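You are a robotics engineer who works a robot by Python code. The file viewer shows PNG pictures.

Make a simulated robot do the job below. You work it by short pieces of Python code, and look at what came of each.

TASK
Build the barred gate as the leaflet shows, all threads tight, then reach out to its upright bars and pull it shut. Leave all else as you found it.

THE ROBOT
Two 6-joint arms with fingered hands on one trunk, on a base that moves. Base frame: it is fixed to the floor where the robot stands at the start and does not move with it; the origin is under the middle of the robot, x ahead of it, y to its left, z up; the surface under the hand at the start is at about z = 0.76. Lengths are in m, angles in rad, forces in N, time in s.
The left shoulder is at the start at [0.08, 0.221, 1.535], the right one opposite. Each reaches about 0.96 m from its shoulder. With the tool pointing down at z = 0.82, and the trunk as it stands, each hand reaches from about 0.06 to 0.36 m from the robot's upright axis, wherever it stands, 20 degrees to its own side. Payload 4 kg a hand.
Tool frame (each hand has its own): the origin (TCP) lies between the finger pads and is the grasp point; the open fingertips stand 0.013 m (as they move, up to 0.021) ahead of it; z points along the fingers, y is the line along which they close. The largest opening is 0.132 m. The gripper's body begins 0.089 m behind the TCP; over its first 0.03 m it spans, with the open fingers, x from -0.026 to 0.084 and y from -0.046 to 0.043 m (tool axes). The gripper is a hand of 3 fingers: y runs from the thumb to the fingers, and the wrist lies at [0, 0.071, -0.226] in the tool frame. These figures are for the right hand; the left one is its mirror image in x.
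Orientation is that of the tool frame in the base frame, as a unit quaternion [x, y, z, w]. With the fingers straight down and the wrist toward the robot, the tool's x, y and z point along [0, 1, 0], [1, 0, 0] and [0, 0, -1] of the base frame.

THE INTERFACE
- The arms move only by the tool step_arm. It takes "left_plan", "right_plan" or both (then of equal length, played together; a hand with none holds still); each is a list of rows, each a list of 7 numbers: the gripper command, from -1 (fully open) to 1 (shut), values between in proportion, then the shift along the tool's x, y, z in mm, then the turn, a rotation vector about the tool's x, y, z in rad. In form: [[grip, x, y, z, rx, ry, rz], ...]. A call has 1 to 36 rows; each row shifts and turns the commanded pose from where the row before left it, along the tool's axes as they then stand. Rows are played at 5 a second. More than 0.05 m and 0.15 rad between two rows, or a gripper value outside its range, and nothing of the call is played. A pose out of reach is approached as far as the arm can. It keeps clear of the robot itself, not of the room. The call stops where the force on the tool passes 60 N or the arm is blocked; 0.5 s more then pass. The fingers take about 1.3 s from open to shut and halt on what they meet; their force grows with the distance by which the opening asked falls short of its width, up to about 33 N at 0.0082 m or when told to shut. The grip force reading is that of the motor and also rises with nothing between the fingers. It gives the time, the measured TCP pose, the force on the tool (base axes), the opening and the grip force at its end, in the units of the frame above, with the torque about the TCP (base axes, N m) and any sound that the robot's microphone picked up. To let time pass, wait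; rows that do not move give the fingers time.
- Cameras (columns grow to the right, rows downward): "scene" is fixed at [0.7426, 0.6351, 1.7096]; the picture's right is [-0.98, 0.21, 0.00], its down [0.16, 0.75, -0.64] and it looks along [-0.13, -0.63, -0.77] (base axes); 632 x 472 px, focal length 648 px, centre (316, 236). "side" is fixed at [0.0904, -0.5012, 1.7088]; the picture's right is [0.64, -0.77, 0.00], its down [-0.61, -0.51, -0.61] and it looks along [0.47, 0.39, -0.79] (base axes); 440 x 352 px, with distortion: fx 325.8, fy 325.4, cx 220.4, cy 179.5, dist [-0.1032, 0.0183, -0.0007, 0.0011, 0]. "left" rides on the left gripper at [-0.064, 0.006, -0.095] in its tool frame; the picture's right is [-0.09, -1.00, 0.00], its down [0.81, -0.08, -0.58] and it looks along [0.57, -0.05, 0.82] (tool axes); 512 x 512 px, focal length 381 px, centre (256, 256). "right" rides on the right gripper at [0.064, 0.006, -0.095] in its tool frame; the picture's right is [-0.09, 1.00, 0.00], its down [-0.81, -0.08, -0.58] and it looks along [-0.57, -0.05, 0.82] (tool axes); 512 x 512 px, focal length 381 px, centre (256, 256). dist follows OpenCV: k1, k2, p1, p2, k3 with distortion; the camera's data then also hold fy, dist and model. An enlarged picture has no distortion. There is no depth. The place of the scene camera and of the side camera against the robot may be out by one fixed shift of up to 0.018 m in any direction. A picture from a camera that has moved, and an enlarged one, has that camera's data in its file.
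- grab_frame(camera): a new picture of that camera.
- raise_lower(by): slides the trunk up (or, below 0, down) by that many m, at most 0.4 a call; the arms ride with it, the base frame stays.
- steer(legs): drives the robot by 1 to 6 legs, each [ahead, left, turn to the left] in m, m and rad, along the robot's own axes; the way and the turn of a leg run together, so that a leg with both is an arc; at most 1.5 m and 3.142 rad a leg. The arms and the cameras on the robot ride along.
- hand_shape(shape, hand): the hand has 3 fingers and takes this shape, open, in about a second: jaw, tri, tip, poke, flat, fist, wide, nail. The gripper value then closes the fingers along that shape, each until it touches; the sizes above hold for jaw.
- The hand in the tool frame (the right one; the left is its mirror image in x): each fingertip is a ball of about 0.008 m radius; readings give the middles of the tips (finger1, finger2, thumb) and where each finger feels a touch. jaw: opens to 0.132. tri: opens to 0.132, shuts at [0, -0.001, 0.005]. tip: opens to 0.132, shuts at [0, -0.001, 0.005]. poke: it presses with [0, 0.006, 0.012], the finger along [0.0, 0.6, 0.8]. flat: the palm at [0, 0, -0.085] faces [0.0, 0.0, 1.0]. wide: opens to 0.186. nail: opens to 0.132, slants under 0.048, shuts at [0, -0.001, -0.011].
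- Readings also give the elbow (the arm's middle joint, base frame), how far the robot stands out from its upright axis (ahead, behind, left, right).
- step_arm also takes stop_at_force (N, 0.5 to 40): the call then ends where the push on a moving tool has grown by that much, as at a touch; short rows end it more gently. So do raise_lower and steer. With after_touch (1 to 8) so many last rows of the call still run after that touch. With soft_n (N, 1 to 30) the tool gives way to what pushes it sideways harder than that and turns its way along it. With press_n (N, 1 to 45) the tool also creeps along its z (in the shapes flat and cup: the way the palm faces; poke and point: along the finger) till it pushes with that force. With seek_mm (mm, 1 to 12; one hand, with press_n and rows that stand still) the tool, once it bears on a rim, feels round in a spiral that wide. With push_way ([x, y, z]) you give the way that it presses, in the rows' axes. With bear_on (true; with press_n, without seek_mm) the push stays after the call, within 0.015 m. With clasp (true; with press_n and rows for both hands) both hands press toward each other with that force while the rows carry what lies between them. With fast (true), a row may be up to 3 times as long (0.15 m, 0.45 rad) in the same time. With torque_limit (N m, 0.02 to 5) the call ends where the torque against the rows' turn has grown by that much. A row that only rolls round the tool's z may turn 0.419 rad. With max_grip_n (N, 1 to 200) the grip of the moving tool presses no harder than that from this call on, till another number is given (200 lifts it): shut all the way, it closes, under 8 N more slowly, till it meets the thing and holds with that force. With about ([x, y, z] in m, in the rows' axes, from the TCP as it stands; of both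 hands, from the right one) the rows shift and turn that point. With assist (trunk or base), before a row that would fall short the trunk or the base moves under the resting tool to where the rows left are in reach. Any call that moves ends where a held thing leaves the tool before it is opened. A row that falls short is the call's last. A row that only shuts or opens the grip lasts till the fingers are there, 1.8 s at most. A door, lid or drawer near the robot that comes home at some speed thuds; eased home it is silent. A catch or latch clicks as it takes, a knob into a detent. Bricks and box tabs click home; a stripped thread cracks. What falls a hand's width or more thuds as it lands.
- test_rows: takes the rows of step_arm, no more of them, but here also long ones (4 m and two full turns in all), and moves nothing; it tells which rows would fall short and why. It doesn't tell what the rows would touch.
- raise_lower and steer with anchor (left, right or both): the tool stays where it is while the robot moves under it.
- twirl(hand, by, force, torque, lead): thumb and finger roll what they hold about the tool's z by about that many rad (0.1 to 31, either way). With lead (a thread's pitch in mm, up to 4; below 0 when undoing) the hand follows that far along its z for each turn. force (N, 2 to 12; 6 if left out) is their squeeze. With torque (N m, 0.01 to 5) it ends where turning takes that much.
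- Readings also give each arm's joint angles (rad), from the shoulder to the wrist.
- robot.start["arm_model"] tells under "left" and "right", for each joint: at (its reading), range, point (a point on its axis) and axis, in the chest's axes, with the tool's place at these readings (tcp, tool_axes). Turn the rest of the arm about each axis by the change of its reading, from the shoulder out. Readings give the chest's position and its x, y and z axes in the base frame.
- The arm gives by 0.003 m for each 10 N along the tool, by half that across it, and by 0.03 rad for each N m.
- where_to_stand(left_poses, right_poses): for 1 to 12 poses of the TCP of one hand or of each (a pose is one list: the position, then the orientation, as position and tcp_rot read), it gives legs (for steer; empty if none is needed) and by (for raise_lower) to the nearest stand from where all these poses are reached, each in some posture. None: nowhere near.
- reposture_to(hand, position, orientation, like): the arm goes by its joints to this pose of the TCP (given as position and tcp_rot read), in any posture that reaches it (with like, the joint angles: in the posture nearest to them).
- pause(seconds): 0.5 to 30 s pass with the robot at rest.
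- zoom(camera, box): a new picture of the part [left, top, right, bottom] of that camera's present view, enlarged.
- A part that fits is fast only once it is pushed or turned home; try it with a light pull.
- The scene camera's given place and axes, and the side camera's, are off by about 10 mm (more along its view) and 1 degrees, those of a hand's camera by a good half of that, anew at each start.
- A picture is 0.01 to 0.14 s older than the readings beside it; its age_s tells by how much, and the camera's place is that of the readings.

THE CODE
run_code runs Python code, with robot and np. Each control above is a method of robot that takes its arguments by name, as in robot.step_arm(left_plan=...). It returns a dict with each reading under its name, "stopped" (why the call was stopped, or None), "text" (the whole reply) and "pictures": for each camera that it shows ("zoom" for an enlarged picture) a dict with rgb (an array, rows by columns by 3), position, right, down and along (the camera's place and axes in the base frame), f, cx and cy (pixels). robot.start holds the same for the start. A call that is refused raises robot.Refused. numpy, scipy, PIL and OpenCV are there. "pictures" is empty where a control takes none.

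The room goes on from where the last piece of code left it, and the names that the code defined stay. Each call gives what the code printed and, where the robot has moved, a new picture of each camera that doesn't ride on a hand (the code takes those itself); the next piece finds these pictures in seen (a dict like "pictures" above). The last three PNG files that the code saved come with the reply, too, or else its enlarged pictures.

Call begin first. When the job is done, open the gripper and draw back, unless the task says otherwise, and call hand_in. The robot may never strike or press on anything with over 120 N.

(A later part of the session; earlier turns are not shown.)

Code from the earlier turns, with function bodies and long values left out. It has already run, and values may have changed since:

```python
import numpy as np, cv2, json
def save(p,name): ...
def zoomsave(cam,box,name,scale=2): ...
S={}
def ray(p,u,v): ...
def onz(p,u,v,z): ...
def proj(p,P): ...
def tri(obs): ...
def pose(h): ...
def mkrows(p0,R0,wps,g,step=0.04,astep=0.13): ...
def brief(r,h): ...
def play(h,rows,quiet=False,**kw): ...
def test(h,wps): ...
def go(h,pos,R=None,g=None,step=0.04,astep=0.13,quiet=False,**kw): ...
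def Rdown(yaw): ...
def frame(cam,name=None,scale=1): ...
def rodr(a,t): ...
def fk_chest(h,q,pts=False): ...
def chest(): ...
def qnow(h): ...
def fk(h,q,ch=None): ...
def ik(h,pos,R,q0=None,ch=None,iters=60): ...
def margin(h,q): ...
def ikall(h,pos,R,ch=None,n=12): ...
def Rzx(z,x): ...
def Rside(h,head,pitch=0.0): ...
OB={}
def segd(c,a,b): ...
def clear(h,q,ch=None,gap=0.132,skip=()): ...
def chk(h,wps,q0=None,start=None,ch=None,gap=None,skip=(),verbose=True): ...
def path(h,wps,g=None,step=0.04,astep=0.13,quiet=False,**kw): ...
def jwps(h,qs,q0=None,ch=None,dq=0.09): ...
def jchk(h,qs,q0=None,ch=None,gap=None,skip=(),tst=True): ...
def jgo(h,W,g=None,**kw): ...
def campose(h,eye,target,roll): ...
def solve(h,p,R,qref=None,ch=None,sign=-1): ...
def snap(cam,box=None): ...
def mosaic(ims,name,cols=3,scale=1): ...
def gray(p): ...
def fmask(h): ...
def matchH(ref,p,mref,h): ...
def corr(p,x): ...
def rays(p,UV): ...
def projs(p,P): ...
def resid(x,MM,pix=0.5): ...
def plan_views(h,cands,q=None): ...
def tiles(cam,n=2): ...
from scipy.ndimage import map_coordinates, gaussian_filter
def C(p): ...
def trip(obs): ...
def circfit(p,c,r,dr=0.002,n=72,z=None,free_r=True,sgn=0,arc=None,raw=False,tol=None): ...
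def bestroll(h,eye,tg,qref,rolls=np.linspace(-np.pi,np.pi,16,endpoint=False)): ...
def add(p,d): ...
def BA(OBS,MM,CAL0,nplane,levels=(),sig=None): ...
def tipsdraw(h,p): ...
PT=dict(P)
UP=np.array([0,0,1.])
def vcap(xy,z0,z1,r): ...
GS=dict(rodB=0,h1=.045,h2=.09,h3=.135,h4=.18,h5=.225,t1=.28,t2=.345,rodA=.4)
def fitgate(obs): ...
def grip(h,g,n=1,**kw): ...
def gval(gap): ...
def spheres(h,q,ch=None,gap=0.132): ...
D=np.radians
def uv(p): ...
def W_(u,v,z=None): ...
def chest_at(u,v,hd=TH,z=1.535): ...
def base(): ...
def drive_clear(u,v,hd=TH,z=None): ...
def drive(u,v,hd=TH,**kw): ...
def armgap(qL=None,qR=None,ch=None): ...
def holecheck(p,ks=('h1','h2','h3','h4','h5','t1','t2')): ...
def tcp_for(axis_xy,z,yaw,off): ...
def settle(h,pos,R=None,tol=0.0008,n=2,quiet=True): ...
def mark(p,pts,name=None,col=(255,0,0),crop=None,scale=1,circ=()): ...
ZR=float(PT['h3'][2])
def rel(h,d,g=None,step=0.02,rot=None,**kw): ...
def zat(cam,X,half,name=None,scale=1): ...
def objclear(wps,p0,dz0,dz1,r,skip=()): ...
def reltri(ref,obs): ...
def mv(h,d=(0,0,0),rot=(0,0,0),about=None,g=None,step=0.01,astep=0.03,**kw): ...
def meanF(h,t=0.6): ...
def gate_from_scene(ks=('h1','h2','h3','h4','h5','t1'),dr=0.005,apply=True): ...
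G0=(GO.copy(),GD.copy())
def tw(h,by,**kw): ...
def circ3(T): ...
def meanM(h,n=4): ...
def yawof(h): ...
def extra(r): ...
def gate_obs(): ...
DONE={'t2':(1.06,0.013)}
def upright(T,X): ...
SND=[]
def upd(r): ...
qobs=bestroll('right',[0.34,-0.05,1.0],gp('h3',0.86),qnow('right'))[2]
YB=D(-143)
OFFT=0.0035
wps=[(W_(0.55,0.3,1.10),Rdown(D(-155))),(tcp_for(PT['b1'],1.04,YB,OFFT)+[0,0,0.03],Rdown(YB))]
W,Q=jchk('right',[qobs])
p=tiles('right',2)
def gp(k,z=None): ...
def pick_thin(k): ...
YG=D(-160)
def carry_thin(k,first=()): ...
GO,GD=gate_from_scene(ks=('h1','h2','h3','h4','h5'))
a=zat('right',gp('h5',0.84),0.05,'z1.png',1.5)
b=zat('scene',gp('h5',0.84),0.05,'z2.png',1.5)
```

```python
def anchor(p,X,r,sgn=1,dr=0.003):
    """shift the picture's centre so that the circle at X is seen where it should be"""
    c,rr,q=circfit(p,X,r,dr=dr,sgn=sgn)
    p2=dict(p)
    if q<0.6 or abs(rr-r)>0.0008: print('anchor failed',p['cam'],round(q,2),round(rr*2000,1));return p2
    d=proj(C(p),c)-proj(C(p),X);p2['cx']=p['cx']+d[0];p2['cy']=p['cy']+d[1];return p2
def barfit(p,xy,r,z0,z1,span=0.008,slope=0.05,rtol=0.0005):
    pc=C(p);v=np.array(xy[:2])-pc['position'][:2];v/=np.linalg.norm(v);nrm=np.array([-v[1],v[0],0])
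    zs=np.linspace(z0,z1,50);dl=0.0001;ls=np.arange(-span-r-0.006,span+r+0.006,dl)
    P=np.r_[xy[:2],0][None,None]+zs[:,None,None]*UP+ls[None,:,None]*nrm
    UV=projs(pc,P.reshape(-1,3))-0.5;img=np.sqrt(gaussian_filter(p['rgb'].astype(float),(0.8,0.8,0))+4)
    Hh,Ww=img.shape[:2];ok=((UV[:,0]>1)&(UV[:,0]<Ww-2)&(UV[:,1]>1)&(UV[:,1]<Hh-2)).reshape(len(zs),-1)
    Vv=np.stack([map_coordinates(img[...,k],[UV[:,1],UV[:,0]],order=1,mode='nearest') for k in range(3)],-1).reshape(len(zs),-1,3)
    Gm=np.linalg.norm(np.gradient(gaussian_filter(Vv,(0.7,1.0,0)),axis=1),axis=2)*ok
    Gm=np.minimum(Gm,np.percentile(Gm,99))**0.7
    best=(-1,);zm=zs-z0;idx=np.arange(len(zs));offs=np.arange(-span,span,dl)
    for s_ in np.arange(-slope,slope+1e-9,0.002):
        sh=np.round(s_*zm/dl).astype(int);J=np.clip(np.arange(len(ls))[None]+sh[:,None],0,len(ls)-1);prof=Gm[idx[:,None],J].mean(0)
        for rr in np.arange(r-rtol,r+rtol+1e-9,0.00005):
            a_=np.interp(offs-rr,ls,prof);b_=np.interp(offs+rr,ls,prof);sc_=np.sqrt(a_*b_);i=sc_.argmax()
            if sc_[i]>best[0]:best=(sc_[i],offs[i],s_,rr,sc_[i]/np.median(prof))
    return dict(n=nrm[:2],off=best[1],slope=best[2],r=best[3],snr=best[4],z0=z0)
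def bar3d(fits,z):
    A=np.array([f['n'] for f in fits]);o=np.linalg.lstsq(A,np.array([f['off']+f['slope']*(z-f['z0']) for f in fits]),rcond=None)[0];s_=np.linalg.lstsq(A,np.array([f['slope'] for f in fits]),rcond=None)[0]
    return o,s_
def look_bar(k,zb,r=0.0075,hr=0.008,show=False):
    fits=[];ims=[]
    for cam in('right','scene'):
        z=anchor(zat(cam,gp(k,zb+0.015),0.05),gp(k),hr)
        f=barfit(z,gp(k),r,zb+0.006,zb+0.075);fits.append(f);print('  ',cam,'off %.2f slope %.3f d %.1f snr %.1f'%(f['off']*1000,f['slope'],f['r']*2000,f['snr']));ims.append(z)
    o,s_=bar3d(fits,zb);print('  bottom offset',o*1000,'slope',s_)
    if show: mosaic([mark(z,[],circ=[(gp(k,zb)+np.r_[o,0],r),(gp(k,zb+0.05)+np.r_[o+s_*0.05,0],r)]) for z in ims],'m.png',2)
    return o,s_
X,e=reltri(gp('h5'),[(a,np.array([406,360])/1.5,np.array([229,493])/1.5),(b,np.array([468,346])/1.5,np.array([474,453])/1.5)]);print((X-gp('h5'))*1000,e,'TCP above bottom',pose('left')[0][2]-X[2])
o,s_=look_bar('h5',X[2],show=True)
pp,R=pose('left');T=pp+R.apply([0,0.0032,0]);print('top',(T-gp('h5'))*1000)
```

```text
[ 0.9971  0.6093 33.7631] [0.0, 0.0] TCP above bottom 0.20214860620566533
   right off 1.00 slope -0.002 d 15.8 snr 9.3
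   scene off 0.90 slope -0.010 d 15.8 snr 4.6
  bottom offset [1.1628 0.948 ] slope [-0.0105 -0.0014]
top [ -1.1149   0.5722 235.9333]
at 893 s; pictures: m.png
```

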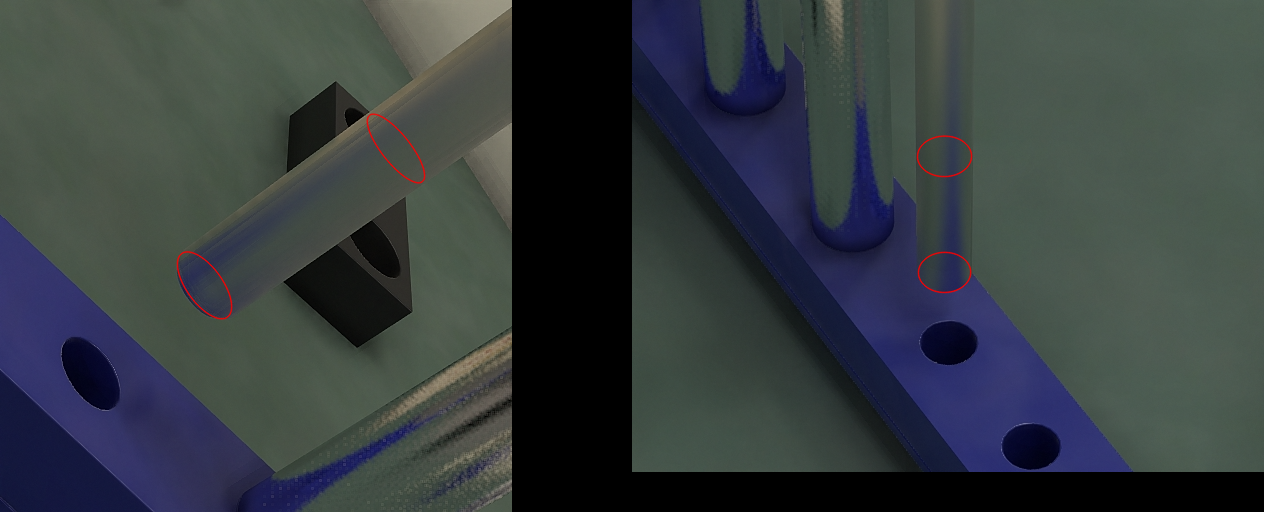

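```python
def anchor(p,X,r,sgn=1,dr=0.003):
    c,rr,q=circfit(p,X,r,dr=dr,sgn=sgn)
    p2=dict(p)
    if q<0.45 or abs(rr-r)>0.0005: print('anchor failed',p['cam'],round(q,2),round(rr*2000,1));p2['bad']=True;return p2
    d=proj(C(p),c)-proj(C(p),X);p2['cx']=p['cx']+d[0];p2['cy']=p['cy']+d[1];return p2
LB=0.203
def align_thin(k,hs=(0.014,0.012,0.012)):
    for i,hgt in enumerate(hs):
        zb=pose('left')[0][2]-LB
        o,s_=look_bar(k,zb,r=0.0079)
        if i>0 and np.linalg.norm(o)<0.0005 and np.linalg.norm(s_)<0.008:return True
        X=gp(k,zb)+np.r_[o,0];rv=np.cross(np.r_[s_,1],UP)
        mv('left',gp(k,ZR+hgt)-X,rv,about=X,step=0.006,quiet=True);upd(robot.pause(seconds=0.5))
    zb=pose('left')[0][2]-LB;o,s_=look_bar(k,zb,r=0.0079)
    return np.linalg.norm(o)<0.0008
print(align_thin('h5'))
r=mv('left',[0,0,-0.03],step=0.002,stop_at_force=5);print(meanF('left'),'bottom',S['left_position'][2]-LB-ZR)
a=zat('right',gp('h5',0.83),0.04,'z1.png',1.2)
```

```text
right off 1.00 slope -0.002 d 15.8 snr 8.6
   scene off 0.90 slope -0.008 d 15.8 snr 4.6
  bottom offset [1.1507 0.9487] slope [-0.0084 -0.0015]
   right off 1.60 slope 0.000 d 15.8 snr 8.0
   scene off 1.40 slope -0.008 d 15.8 snr 3.8
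  bottom offset [1.768  1.5022] slope [-0.0081  0.0005]
   right off 0.30 slope -0.004 d 16.0 snr 8.3
   scene off -0.30 slope -0.002 d 15.8 snr 3.7
  bottom offset [-0.2277  0.3374] slope [-0.0028 -0.0038]
True
left t 899.7 p [ 0.6224 -0.0596  0.9932] F [0.3, 0.0, -0.9] M [0.01, 0.02, -0.02] gap 0.0074 gf 19.8 | stopped: None
[-0.01  0.34 -0.27] bottom -0.018988247101132893
at 900 s; pictures: scene, side, z1.png
```

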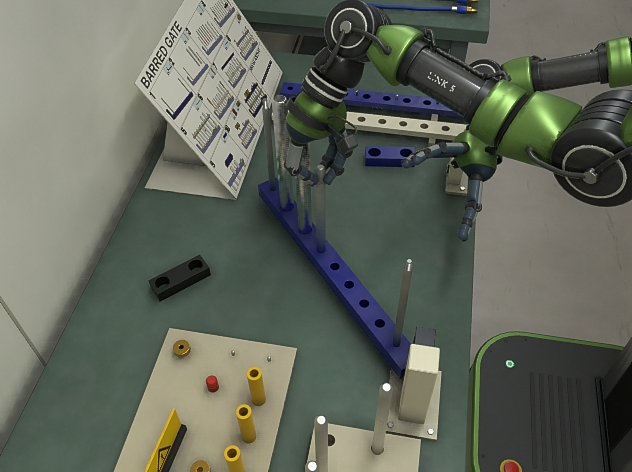

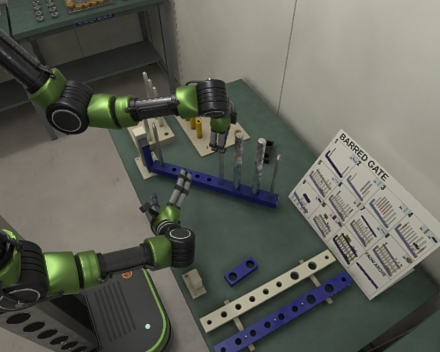

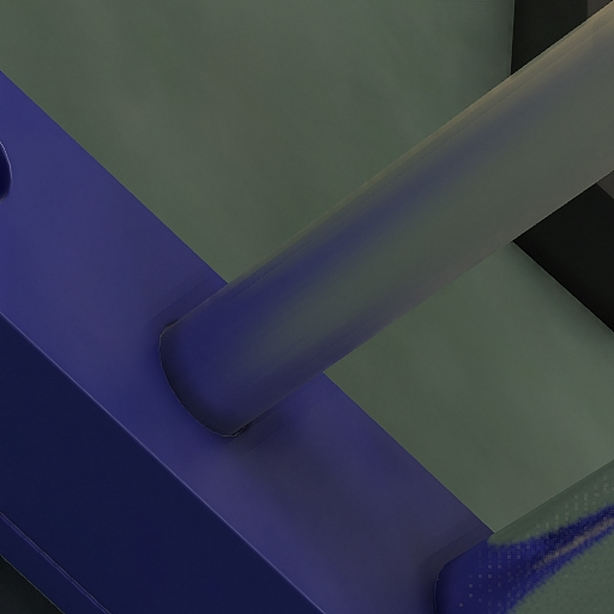

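```python
r=mv('left',[0,0,-0.016],step=0.001,stop_at_force=6);print(meanF('left'),'bottom',S['left_position'][2]-LB-ZR,S['left_touch'])
```

```text
NOTE: ['heard: snap']
left t 902.9 p [ 0.6218 -0.0598  0.9885] F [-0.9, 1.7, 0.6] M [0.03, -0.02, -0.01] gap 0.0077 gf 20.2 | stopped: stopped in row 10 (left hand): the force on the tool changed by as much as was asked; the commanded pose now lies on the row's line, as far along as the tool got
[0.12 1.59 0.61] bottom -0.02368824710113282 [[-0.0065, 0.0064, 0.0039], [0.0069, 0.0069, 0.0042], [0.0003, -0.0046, 0.0028]]
at 904 s; pictures: scene, side
```

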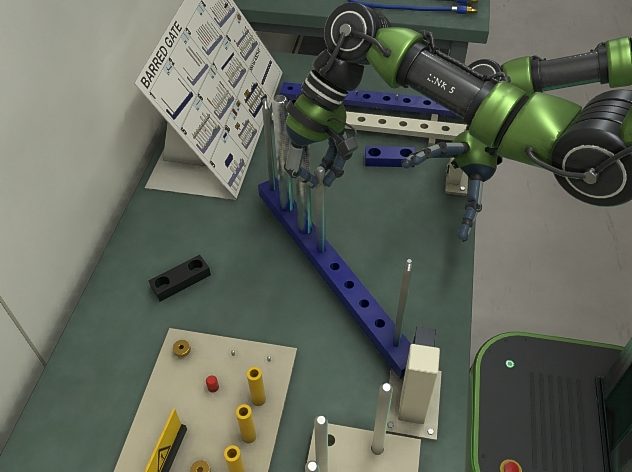

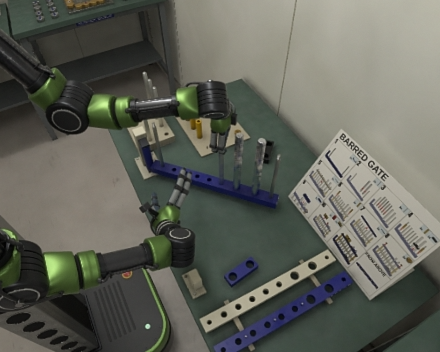

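```python
r=mv('left',[0,0,-0.006],step=0.001,stop_at_force=10);print(meanF('left'),'bottom',S['left_position'][2]-LB-ZR)
r=mv('left',[0,0,0.0],quiet=True)
z0=S['left_position'][2]
for i in range(3):
    mv('left',[0,0,0.001],quiet=True);F=meanF('left');print(F,round((S['left_position'][2]-z0)*1000,1))
    if F[2]<-3:break
```

```text
left t 904.9 p [ 0.6219 -0.0598  0.988 ] F [-0.5, 1.3, 9.7] M [0.05, 0.03, 0.01] gap 0.008 gf 20.1 | stopped: None
[-1.57  1.53  9.92] bottom -0.024288247101132976
[-1.47  1.54  9.81] 0.0
[0.41 0.45 8.07] 0.1
[1.18 0.12 6.25] 0.3
at 909 s; pictures: scene, side
```

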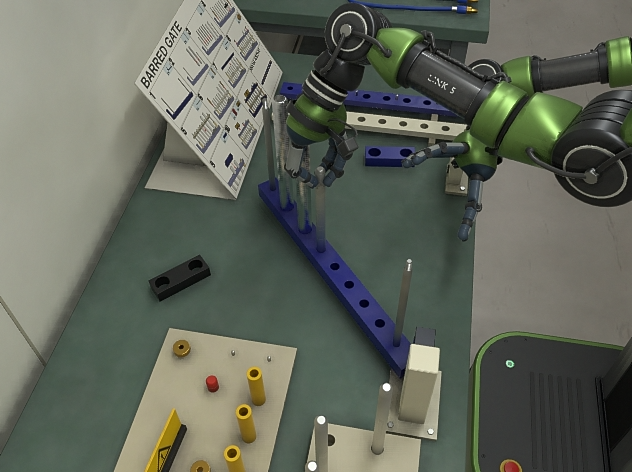

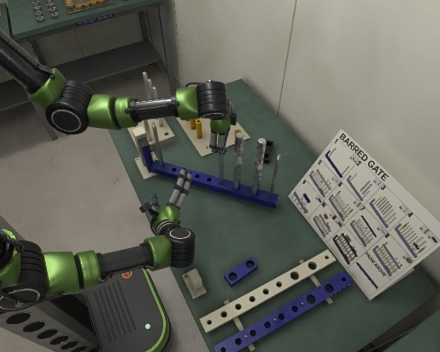

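```python
for i in range(6):
    mv('left',[0,0,0.001],quiet=True);F=meanF('left');print(F,round((S['left_position'][2]-z0)*1000,1))
    if F[2]<-2:break
grip('left',gval(0.03));mv('left',[0,0,0.075],step=0.012)
GO,GD=gate_from_scene(ks=('h1','h2','h3','h4'))
DONE['h5']=(1.006,0.008);gate_obs()
z=zat('scene',gp('h5',1.005),0.04);c,rr,q=circfit(z,gp('h5',1.005),0.005,dr=0.004,sgn=-1);print((c-gp('h5',1.005))*1000,rr,q);save(z,'z1.png')
```

```text
[ 0.18 -0.15  3.84] 0.4
[ 0.12 -0.41  2.37] 0.5
[0.31 0.86 0.  ] 1.3
[ 0.11  0.03 -2.63] 1.5
left t 914.3 p [ 0.6225 -0.0607  0.9903] F [0.0, -0.2, -0.8] M [0.02, 0.02, -0.01] gap 0.0292 gf 0.2 | stopped: None
left t 916.1 p [ 0.6205 -0.0575  1.0642] F [-0.1, 0.1, -1.2] M [0.02, -0.01, 0.0] gap 0.029 gf 0.0 | stopped: None
gate [0.5438 0.1513] -70.08561467204908 n 4 res 0.17
[-0.6806 -1.396   0.    ] 0.00463354029878129 0.8055555555555556
at 916 s; pictures: scene, side, z1.png
```

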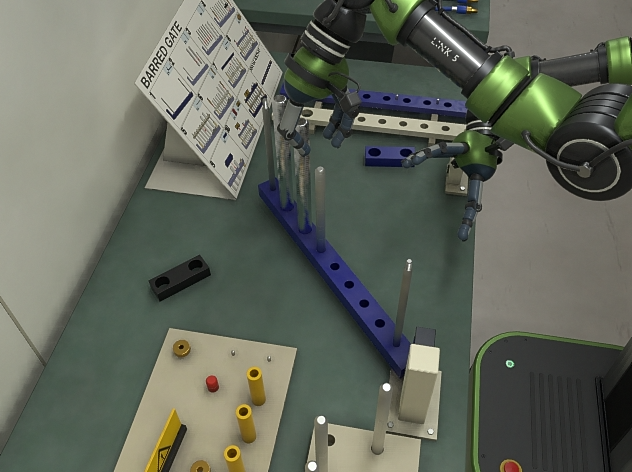

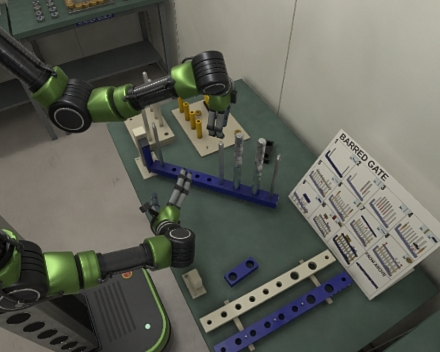

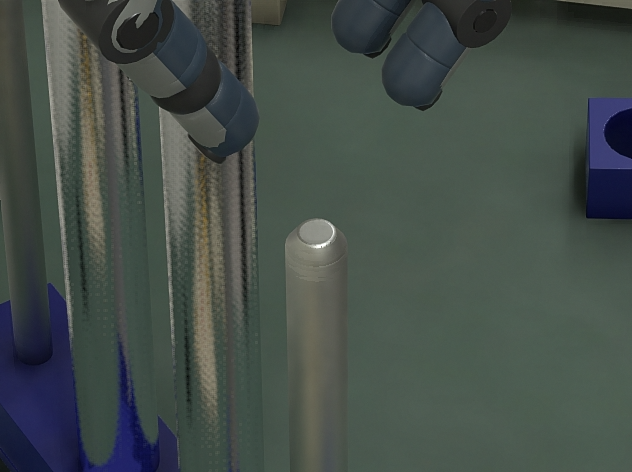

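```python
def insert_thin(k):
    ok=align_thin(k);assert ok
    n0=len(SND)
    r=mv('left',[0,0,-0.031],step=0.002,stop_at_force=5,quiet=True);d=S['left_position'][2]-LB-ZR;print('depth',round(d*1000,1),S['left_force'],r['stopped'] is not None)
    assert d<-0.012
    for i in range(4):
        r=mv('left',[0,0,-0.01],step=0.001,stop_at_force=9,quiet=True);F=meanF('left');d=S['left_position'][2]-LB-ZR;print('depth',round(d*1000,1),F)
        if F[2]>7.5 and len(SND)>n0:break
        if F[2]>16:break
    assert len(SND)>n0,'no snap'
    mv('left',[0,0,F[2]/2000],quiet=True,step=0.002)
    grip('left',gval(0.03),quiet=True);mv('left',[0,0,0.075],step=0.012)
    DONE[k]=(1.006,0.008);gate_obs()
def to_rack(k):
    wps=[(W_(0.55,0.33,1.075),Rdown(D(-155))),(tcp_for(PT[k],1.05,YB,OFFT),Rdown(YB))]
    o=chk('left',wps,verbose=False);mc=min(x[2] for x in o);print('arm',mc,'err',max(x[0] for x in o),'margin',min(x[1] for x in o))
    assert mc[0]>0.005 and max(x[0] for x in o)<0.001
    path('left',wps,g=gval(0.034),step=0.03,astep=0.1,quiet=True)
to_rack('b5');pick_thin('b5');carry_thin('h4',first=[(0.51,0.49)])
GO,GD=gate_from_scene(ks=('h1','h2','h3'));insert_thin('h4')
```

```text
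arm (0.042, 'f-gt1') err 1.453599362802842e-06 margin 0.3613000974499594
settled err [ 0.2 -2.2  1. ] [-0.0009 -0.0018 -0.0014]
b5 seen [-0.5  0.2  0. ] 10.3 0.64
settled err [ 0.2 -0.6 -1.3] [-0.0018  0.0009 -0.0023]
left t 928.4 p [0.616  0.3041 0.9654] F [-1.1, 0.4, 0.1] M [-0.02, -0.01, 0.03] gap 0.0131 gf 19.8 | stopped: None
[[-0.0059, 0.0077, 0.003], [0.0072, 0.0098, 0.0037], [-0.0004, -0.0038, 0.0011]] (array([0.0014, 0.0041]), np.float64(0.008122311238180642))
left t 932.5 p [0.6158 0.3038 1.0417] F [-1.0, 0.2, -0.4] M [0.02, -0.04, -0.01] gap 0.0124 gf 19.6 | stopped: None
[-0.5  -0.19 -0.33]
obj (0.015, 'rail') arm (0.034, 'f-gh5') err 1.9008984386821096e-06 margin 0.4066177432309064
left t 939.1 p [ 0.6112 -0.0176  1.0423] F [-0.5, 0.0, -1.0] M [0.0, 0.02, 0.02] gap 0.0123 gf 20.3 | stopped: None
   err mm [ 2.829  -0.8822 -2.7   ] ang 0.007
gate [0.5438 0.1514] -70.10577643410298 n 3 res 0.11
   right off 1.70 slope -0.012 d 15.6 snr 7.4
   scene off 5.90 slope -0.014 d 15.8 snr 4.1
  bottom offset [6.7012 2.4269] slope [-0.0175 -0.0137]
   right off -0.10 slope 0.000 d 14.8 snr 7.4
   scene off 0.20 slope -0.002 d 15.8 snr 3.8
  bottom offset [ 0.1988 -0.0813] slope [-0.0021 -0.0002]
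depth -15.3 [-0.6, 0.1, -0.1] False
depth -24.8 [ 0.01 -0.02  1.21]
  NOTE: ['heard: snap']
depth -25.2 [2.22 0.34 1.64]
depth -24.8 [ 1.27 -0.49  0.99]
depth -24.8 [ 0.14 -1.2   0.69]
left t 958.9 p [ 0.6047 -0.0179  1.0628] F [0.6, -0.8, -0.1] M [0.0, -0.02, 0.0] gap 0.0305 gf 0.1 | stopped: None
at 959 s; pictures: scene, side, 579_zoom.png, 583_zoom.png, 585_zoom.png
```

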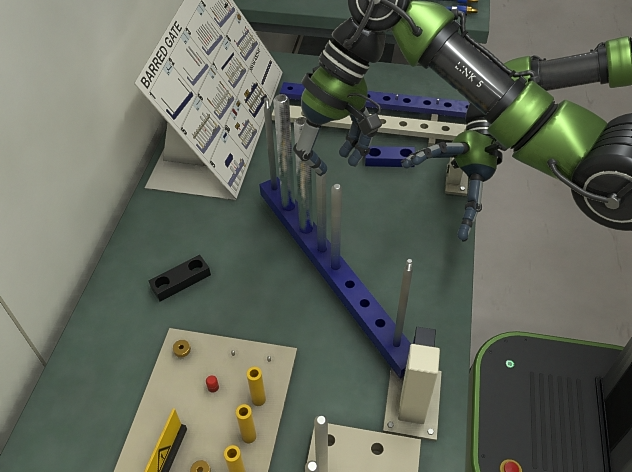

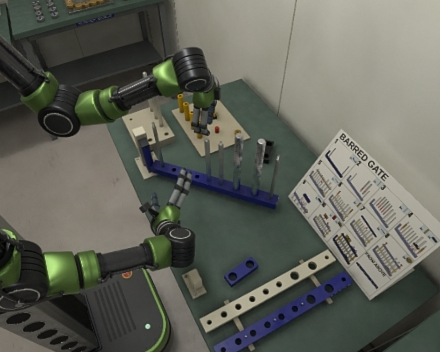

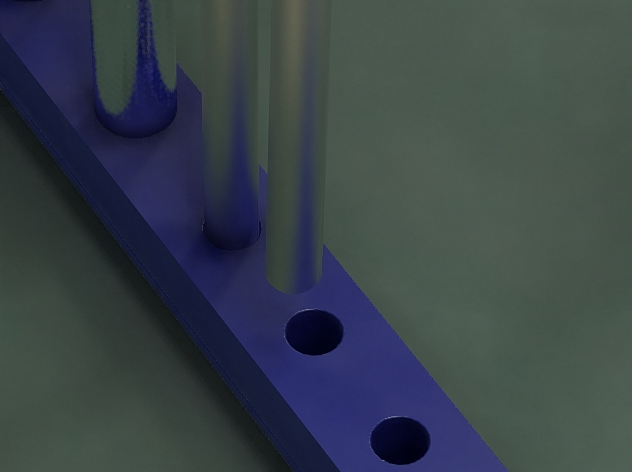

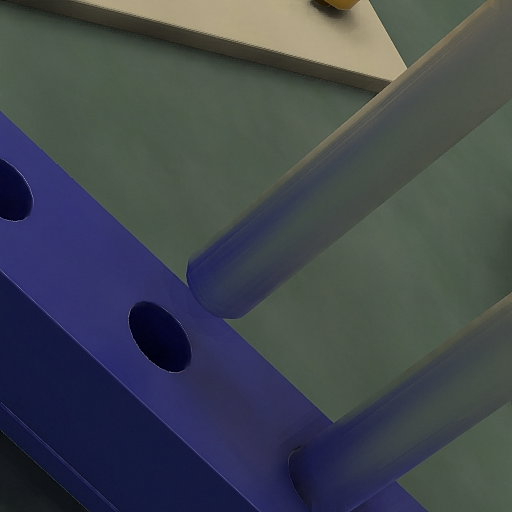

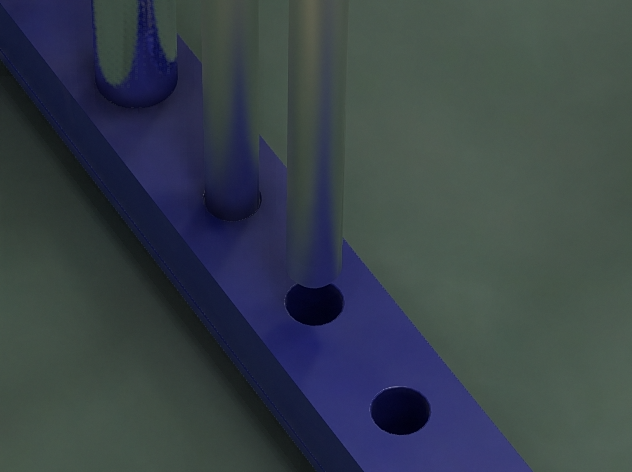

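```python
def insert_thin(k):
    ok=align_thin(k);assert ok
    n0=len(SND)
    r=mv('left',[0,0,-0.031],step=0.002,stop_at_force=5,quiet=True);d=S['left_position'][2]-LB-ZR;print('depth',round(d*1000,1),S['left_force'],r['stopped'] is not None)
    assert d<-0.012
    for i in range(4):
        had=len(SND)>n0
        r=mv('left',[0,0,-0.012],step=0.001,stop_at_force=9,quiet=True);F=meanF('left');d=S['left_position'][2]-LB-ZR;print('depth',round(d*1000,1),F)
        if had or F[2]>16:break
    assert len(SND)>n0,'no snap'
    if F[2]>3: mv('left',[0,0,F[2]/2000],quiet=True,step=0.002)
    grip('left',gval(0.03),quiet=True);mv('left',[0,0,0.075],step=0.012)
    DONE[k]=(1.006,0.008);gate_obs()
HINGE=G0[0]-G0[1]*0.0485
def gate_from_scene(ks=('h1','h2','h3','h4','h5','t1')):
    z=snap('scene',[255,190,445,332]);out={}
    for k in ks:
        best=None
        for off in (0,0.005,-0.005,0.01,-0.01,0.015,-0.015):
            c0=gp(k)+np.r_[-GD[1],GD[0],0]*off*(GS[k]+0.05)/0.3
            c,rr,q=circfit(z,c0,0.008 if k[0]=='h' else 0.005,dr=0.003,sgn=1,n=48)
            if q>0.85 and abs(rr-(0.008 if k[0]=='h' else 0.005))<0.0006:best=c;break
        if best is not None:out[k]=best
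    if len(out)<3:
        print('gate: hole offsets',{k:np.round((out[k]-gp(k))[:2]*1000,2) for k in out});return GO,GD
    o,d,e=fitgate(out);print('gate',o,np.degrees(np.arctan2(d[1],d[0])),'n',len(out),'res',np.abs(e).max().round(2))
    return o,d
to_rack('b2');pick_thin('b2');carry_thin('h3')
GO,GD=gate_from_scene(ks=('h1','h2','h3'));insert_thin('h3')
save(zat('scene',gp('h3',0.9),0.15),'z1.png')
```

```text
arm (0.043, 'f-gh4') err 9.925598489712506e-07 margin 0.35523483013471835
settled err [1.9 0.4 0.2] [0.     0.     0.0004]
b2 seen [0.5 0.8 0. ] 10.3 0.89
settled err [-0.1 -0.2 -0.5] [0.     0.     0.0004]
left t 970.6 p [0.7017 0.3293 0.9662] F [0.5, 1.2, 0.0] M [-0.02, -0.01, -0.02] gap 0.0046 gf 14.5 | stopped: None
[[-0.0054, 0.0051, 0.0036], [0.0083, 0.0075, 0.006], [-0.0003, -0.0042, 0.0041]] (array([0.002 , 0.0031]), np.float64(0.0076696667699875515))
left t 974.7 p [0.7014 0.3287 1.0401] F [-0.1, 0.4, -1.1] M [0.02, -0.01, -0.01] gap 0.0043 gf 20.2 | stopped: None
[-0.34  0.04 -0.65]
obj (0.015, 'rail') arm (0.034, 'f-gh4') err 8.564722843481208e-07 margin 0.3942907742059798
left t 980.7 p [0.5932 0.0238 1.0431] F [-0.1, 0.1, -1.0] M [-0.01, 0.03, -0.02] gap 0.004 gf 20.6 | stopped: None
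   err mm [ 0.1944 -1.839  -1.9   ] ang 0.0041
gate [0.5434 0.1512] -70.47699100692004 n 3 res 0.13
   right off 3.60 slope -0.032 d 15.4 snr 10.9
   scene off 7.00 slope -0.018 d 16.0 snr 5.1
  bottom offset [9.1026 6.3549] slope [-0.0299 -0.0411]
   right off 0.40 slope 0.004 d 15.8 snr 9.7
   scene off 0.70 slope -0.008 d 16.0 snr 4.3
  bottom offset [0.9509 0.643 ] slope [-0.0077  0.0021]
   right off -2.40 slope 0.010 d 15.8 snr 7.7
   scene off 1.80 slope -0.010 d 16.0 snr 4.0
  bottom offset [ 1.3299 -2.1914] slope [-0.0081  0.0082]
   right off -1.00 slope 0.004 d 16.0 snr 7.6
   scene off 0.10 slope -0.002 d 15.8 snr 4.4
  bottom offset [-0.1868 -1.1095] slope [-0.001   0.0039]
Traceback (most recent call last):
  File "code71", line 30, in <module>
    GO,GD=gate_from_scene(ks=('h1','h2','h3'));insert_thin('h3')
                                               ~~~~~~~~~~~^^^^^^
  File "code71", line 3, in insert_thin
    ok=align_thin(k);assert ok
                            ^^
AssertionError
at 985 s; pictures: scene, side, 630_zoom.png, 634_zoom.png, 636_zoom.png
```

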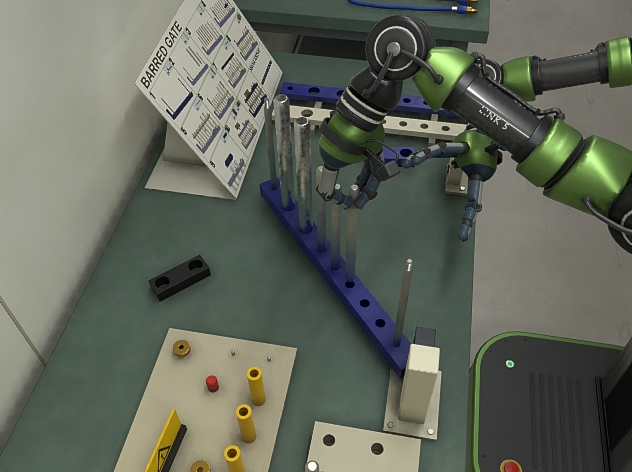

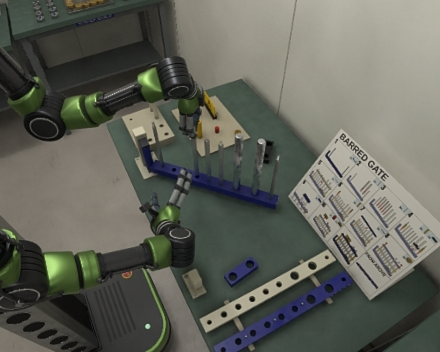

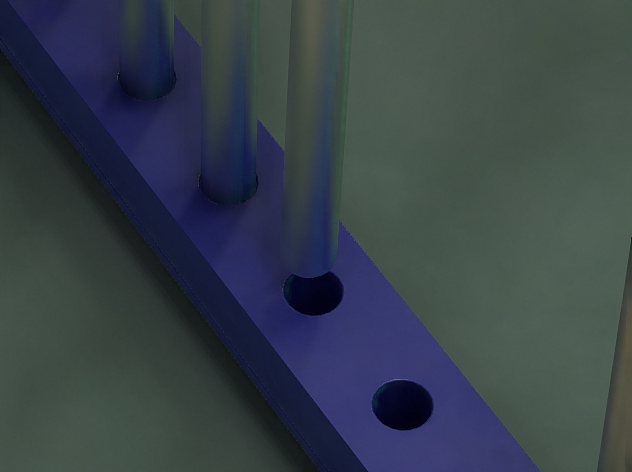

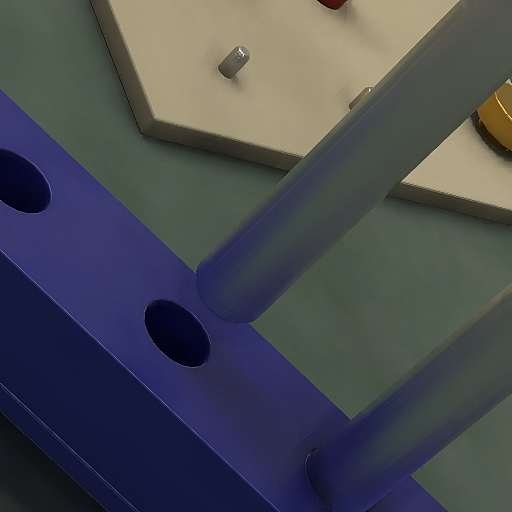

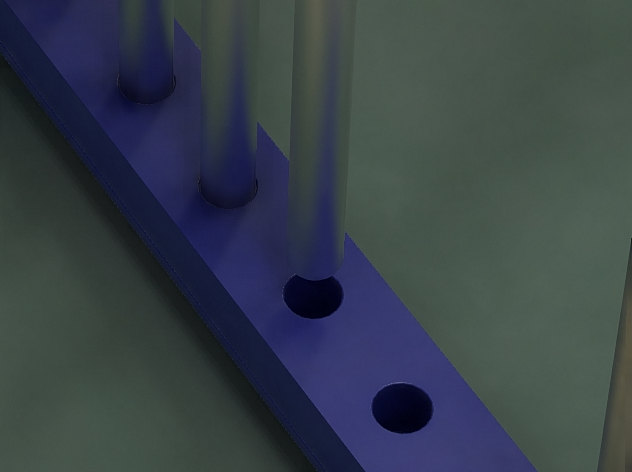

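```python
def align_thin(k):
    for i in range(8):
        zb=pose('left')[0][2]-LB
        o,s_=look_bar(k,zb,r=0.0079)
        if zb<ZR+0.02 and np.linalg.norm(o)<(0.0006 if i<4 else 0.001) and np.linalg.norm(s_)<0.015:return True
        X=gp(k,zb)+np.r_[o,0];rv=np.cross(np.r_[s_,1],UP) if np.linalg.norm(s_)>0.01 else np.zeros(3)
        d=gp(k,ZR+0.013)-X
        if zb<ZR+0.02:d[2]=0
        mv('left',d,rv,about=X,step=0.006,quiet=True);upd(robot.pause(seconds=0.5))
    return False
insert_thin('h3')
save(zat('scene',gp('h3',0.9),0.15),'z1.png')
```

```text
right off -1.00 slope 0.004 d 16.0 snr 7.6
   scene off 0.10 slope -0.002 d 15.8 snr 4.3
  bottom offset [-0.1868 -1.1095] slope [-0.001   0.0039]
   right off -0.30 slope 0.008 d 16.0 snr 8.5
   scene off -0.60 slope 0.000 d 15.8 snr 4.3
  bottom offset [-0.7769 -0.5676] slope [0.0024 0.0089]
   right off 0.50 slope 0.008 d 16.0 snr 9.4
   scene off -0.60 slope 0.000 d 15.8 snr 4.3
  bottom offset [-0.5331  0.3257] slope [0.0024 0.0089]
   right off 0.60 slope 0.008 d 16.0 snr 9.2
   scene off -0.80 slope 0.004 d 15.8 snr 4.3
  bottom offset [-0.753   0.3705] slope [0.0069 0.0101]
   right off -0.50 slope 0.000 d 16.0 snr 7.9
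   scene off -0.70 slope 0.004 d 15.8 snr 4.2
  bottom offset [-0.9618 -0.7743] slope [0.0045 0.0012]
   right off -0.00 slope 0.000 d 16.0 snr 8.3
   scene off 0.50 slope 0.004 d 15.8 snr 4.2
  bottom offset [0.5322 0.1421] slope [0.0045 0.0012]
depth -17.8 [0.0, 0.2, -0.1] False
  NOTE: ['heard: snap']
depth -25.7 [-0.87  0.28  7.88]
depth -25.8 [-1.94  0.45  2.67]
left t 1002.8 p [0.5905 0.0259 1.06  ] F [0.6, -0.5, 0.3] M [-0.03, -0.01, -0.01] gap 0.0294 gf 0.2 | stopped: None
at 1003 s; pictures: scene, side, z1.png
```

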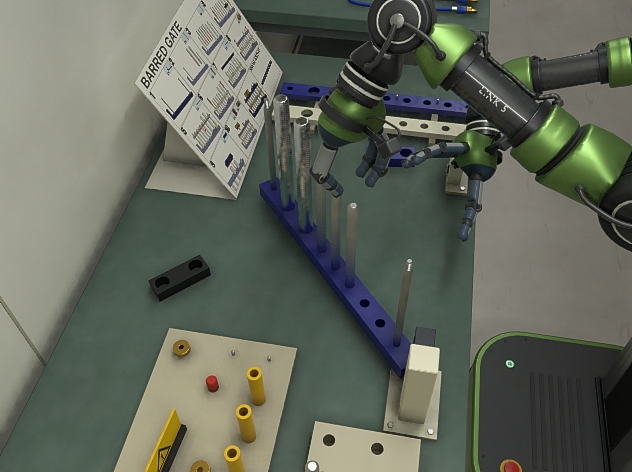

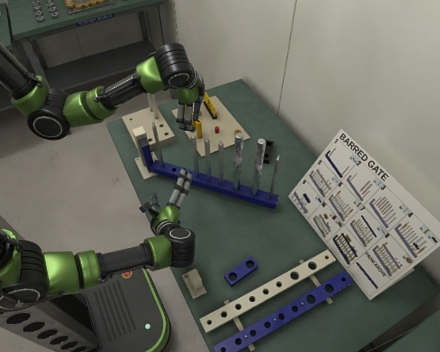

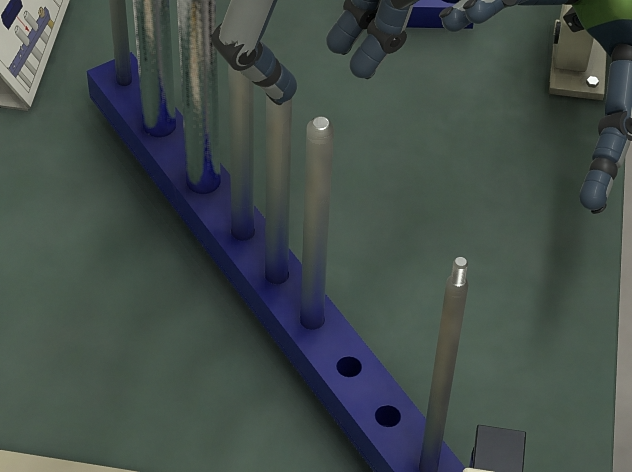

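```python
to_rack('b3');pick_thin('b3');carry_thin('h2')
GO,GD=gate_from_scene(ks=('h1','h2'));insert_thin('h2')
save(zat('scene',gp('h3',0.9),0.15),'z1.png')
```

```text
arm (0.041, 'f-gh3') err 1.1112127009456813e-06 margin 0.34699476282908304
settled err [-0.1  0.4 -0.3] [-0.0018 -0.0081  0.0049]
b3 seen [ 0.6 -0.9  0. ] 10.4 0.93
settled err [-0.7 -1.  -1.2] [-0.0027 -0.0009  0.0031]
left t 1016.0 p [0.722  0.3787 0.9655] F [-0.1, 0.3, 0.6] M [-0.04, 0.07, 0.0] gap 0.0068 gf 20.2 | stopped: None
[[-0.0077, 0.0038, 0.0054], [0.0067, 0.0033, 0.004], [-0.0002, -0.008, 0.0031]] (array([-0.0006,  0.    ]), np.float64(0.008025918587085101))
left t 1020.3 p [0.7233 0.3793 1.0416] F [0.3, -0.5, -1.0] M [-0.02, -0.02, -0.01] gap 0.0068 gf 19.8 | stopped: None
[ 0.12 -0.14 -0.88]
obj (0.015, 'rail') arm (0.034, 'f-gh3') err 8.923739117950077e-07 margin 0.3938089275743908
left t 1026.6 p [0.5738 0.0666 1.0446] F [0.1, 0.4, -1.2] M [-0.02, 0.0, 0.0] gap 0.0065 gf 19.9 | stopped: None
   err mm [-2.9656 -0.9989 -0.4   ] ang 0.0041
gate: hole offsets {'h1': array([0.05, 0.16]), 'h2': array([0.18, 0.01])}
   right off -0.40 slope 0.002 d 15.6 snr 14.1
   scene off 4.30 slope -0.020 d 15.2 snr 3.6
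  bottom offset [5.269  1.9731] slope [-0.0238 -0.0088]
   right off -2.80 slope 0.014 d 15.6 snr 10.9
   scene off 7.00 slope -0.026 d 15.8 snr 4.2
  bottom offset [7.6177 0.3333] slope [-0.0262  0.0033]
   right off -0.20 slope 0.002 d 16.0 snr 11.6
   scene off -0.60 slope -0.002 d 15.8 snr 3.9
  bottom offset [-0.8108 -0.6068] slope [-0.0016  0.0014]
   right off 1.00 slope 0.006 d 15.8 snr 11.4
   scene off -0.80 slope 0.000 d 16.0 snr 4.1
  bottom offset [-0.5874  0.7908] slope [0.0025 0.0077]
   right off -0.00 slope 0.006 d 15.8 snr 11.6
   scene off 0.40 slope 0.002 d 15.8 snr 3.7
  bottom offset [0.4625 0.1732] slope [0.0049 0.0089]
depth -18.0 [-0.2, -0.4, -1.1] False
  NOTE: ['heard: snap']
depth -22.7 [-0.6  -1.37  0.52]
depth -22.8 [ 0.31 -1.91  1.53]
left t 1045.4 p [0.5738 0.0676 1.0631] F [0.9, 0.0, -0.4] M [0.0, -0.02, 0.04] gap 0.0309 gf 0.1 | stopped: None
at 1045 s; pictures: scene, side, z1.png
```

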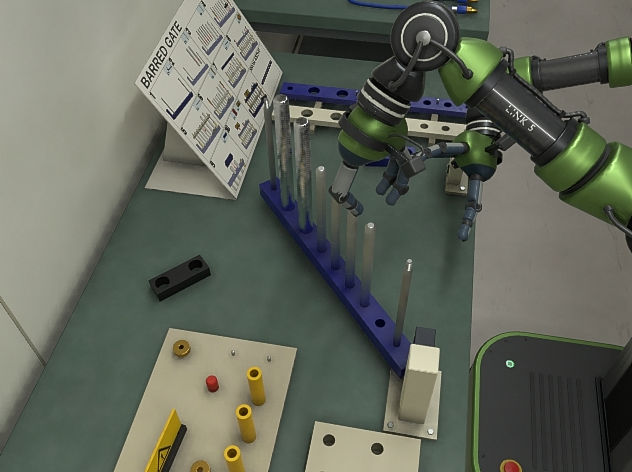

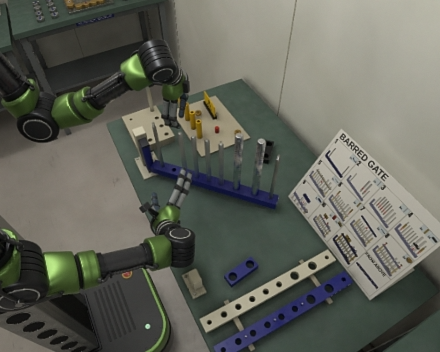

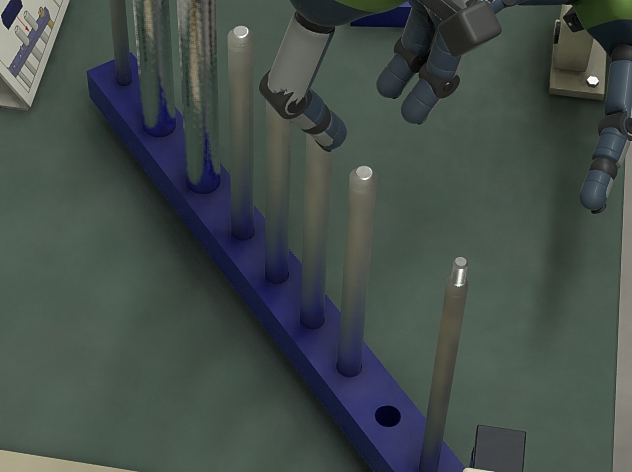

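```python
to_rack('b4');pick_thin('b4');carry_thin('h1')
GO,GD=gate_from_scene(ks=('h1',));insert_thin('h1')
wps=[(W_(0.50,0.50,1.10),Rdown(D(-145)))]
chk('left',wps);path('left',wps,step=0.03,astep=0.1)
za=zat('scene',gp('h3',1.005),0.10,'z1.png',1.3);zb_=zat('side',gp('h3',1.005),0.10,'z2.png',1.8)
for k in('h1','h2','h3','h4','h5'):
    o=[]
    for z in(za,zb_):
        c,rr,q=circfit(z,gp(k,1.006),0.005,dr=0.004,sgn=-1);o.append((z,*proj(C(z),c)))
    X,e=trip(o);print(k,np.round((X-gp(k,1.006))*1000,1),e)
```

```text
arm (0.044, 'f-gh2') err 1.2432714145099855e-06 margin 0.3324463676275493
settled err [-0.8  0.8 -1. ] [0.0045 0.     0.0076]
b4 seen [0.8 0.8 0. ] 10.3 0.92
settled err [-1.1  0.1  1. ] [0.0036 0.0027 0.0004]
left t 1059.3 p [0.7426 0.4317 0.9679] F [-1.2, 0.7, 0.0] M [-0.03, 0.0, -0.01] gap 0.0073 gf 19.8 | stopped: None
[[-0.0068, 0.0057, 0.0043], [0.0085, 0.0071, 0.0046], [0.0007, -0.004, 0.0022]] (array([0.0011, 0.004 ]), np.float64(0.008041294409982396))
left t 1063.3 p [0.7443 0.4316 1.0435] F [-0.9, -0.4, -0.8] M [-0.03, 0.0, 0.03] gap 0.0067 gf 20.4 | stopped: None
[-0.02 -0.05 -0.67]
obj (0.015, 'rail') arm (0.023, 'f-rodB') err 9.8751046901003e-07 margin 0.357284580305933
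left t 1070.3 p [0.5608 0.1104 1.044 ] F [0.1, 0.4, -0.5] M [0.01, -0.01, -0.03] gap 0.0062 gf 20.0 | stopped: None
   err mm [-0.9273  0.3883 -1.    ] ang 0.006
gate: hole offsets {'h1': array([0.08, 0.15])}
   right off -5.50 slope 0.020 d 15.8 snr 8.2
   scene off 5.60 slope -0.022 d 15.8 snr 5.0
  bottom offset [ 4.801  -3.5326] slope [-0.0194  0.011 ]
   right off 1.10 slope -0.002 d 15.6 snr 6.9
   scene off -0.40 slope -0.002 d 16.0 snr 4.3
  bottom offset [0.1164 1.4242] slope [-0.0041 -0.0052]
   right off 0.20 slope -0.004 d 15.6 snr 6.6
   scene off -0.20 slope -0.002 d 16.0 snr 4.3
  bottom offset [-0.1336  0.1801] slope [-0.0053 -0.0084]
depth -18.6 [-0.5, -0.8, -0.8] False
  NOTE: ['heard: snap']
depth -23.8 [ 1.26 -0.23  0.87]
depth -23.9 [ 1.64 -2.31  1.17]
left t 1087.3 p [0.5582 0.1115 1.0627] F [1.0, -0.9, -0.7] M [0.03, 0.01, 0.0] gap 0.0305 gf 0.1 | stopped: None
  err 0.0000 margin 0.35 jump 0.05 minq5 1.63 clear (0.031, 'f-rodB') q [ 0.17  0.13  2.03 -0.49 -1.63 -2.49]
left t 1089.3 p [0.6538 0.275  1.0998] F [1.3, 0.2, -0.1] M [-0.02, -0.02, 0.01] gap 0.0304 gf 0.0 | stopped: None
   err mm [ 1.9443  0.9851 -0.2   ] ang 0.0081
h1 [ 1.3  1.1 -2. ] [0.9, 0.9]
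h2 [-1.8  0.1  0.4] [1.1, 1.1]
h3 [ 0.2 -0.6  0.3] [0.9, 0.9]
h4 [-0.3 -0.1 -0.1] [0.1, 0.1]
h5 [-0.2 -0.1 -0. ] [0.0, 0.0]
at 1089 s; pictures: scene, side, z1.png, z2.png
```

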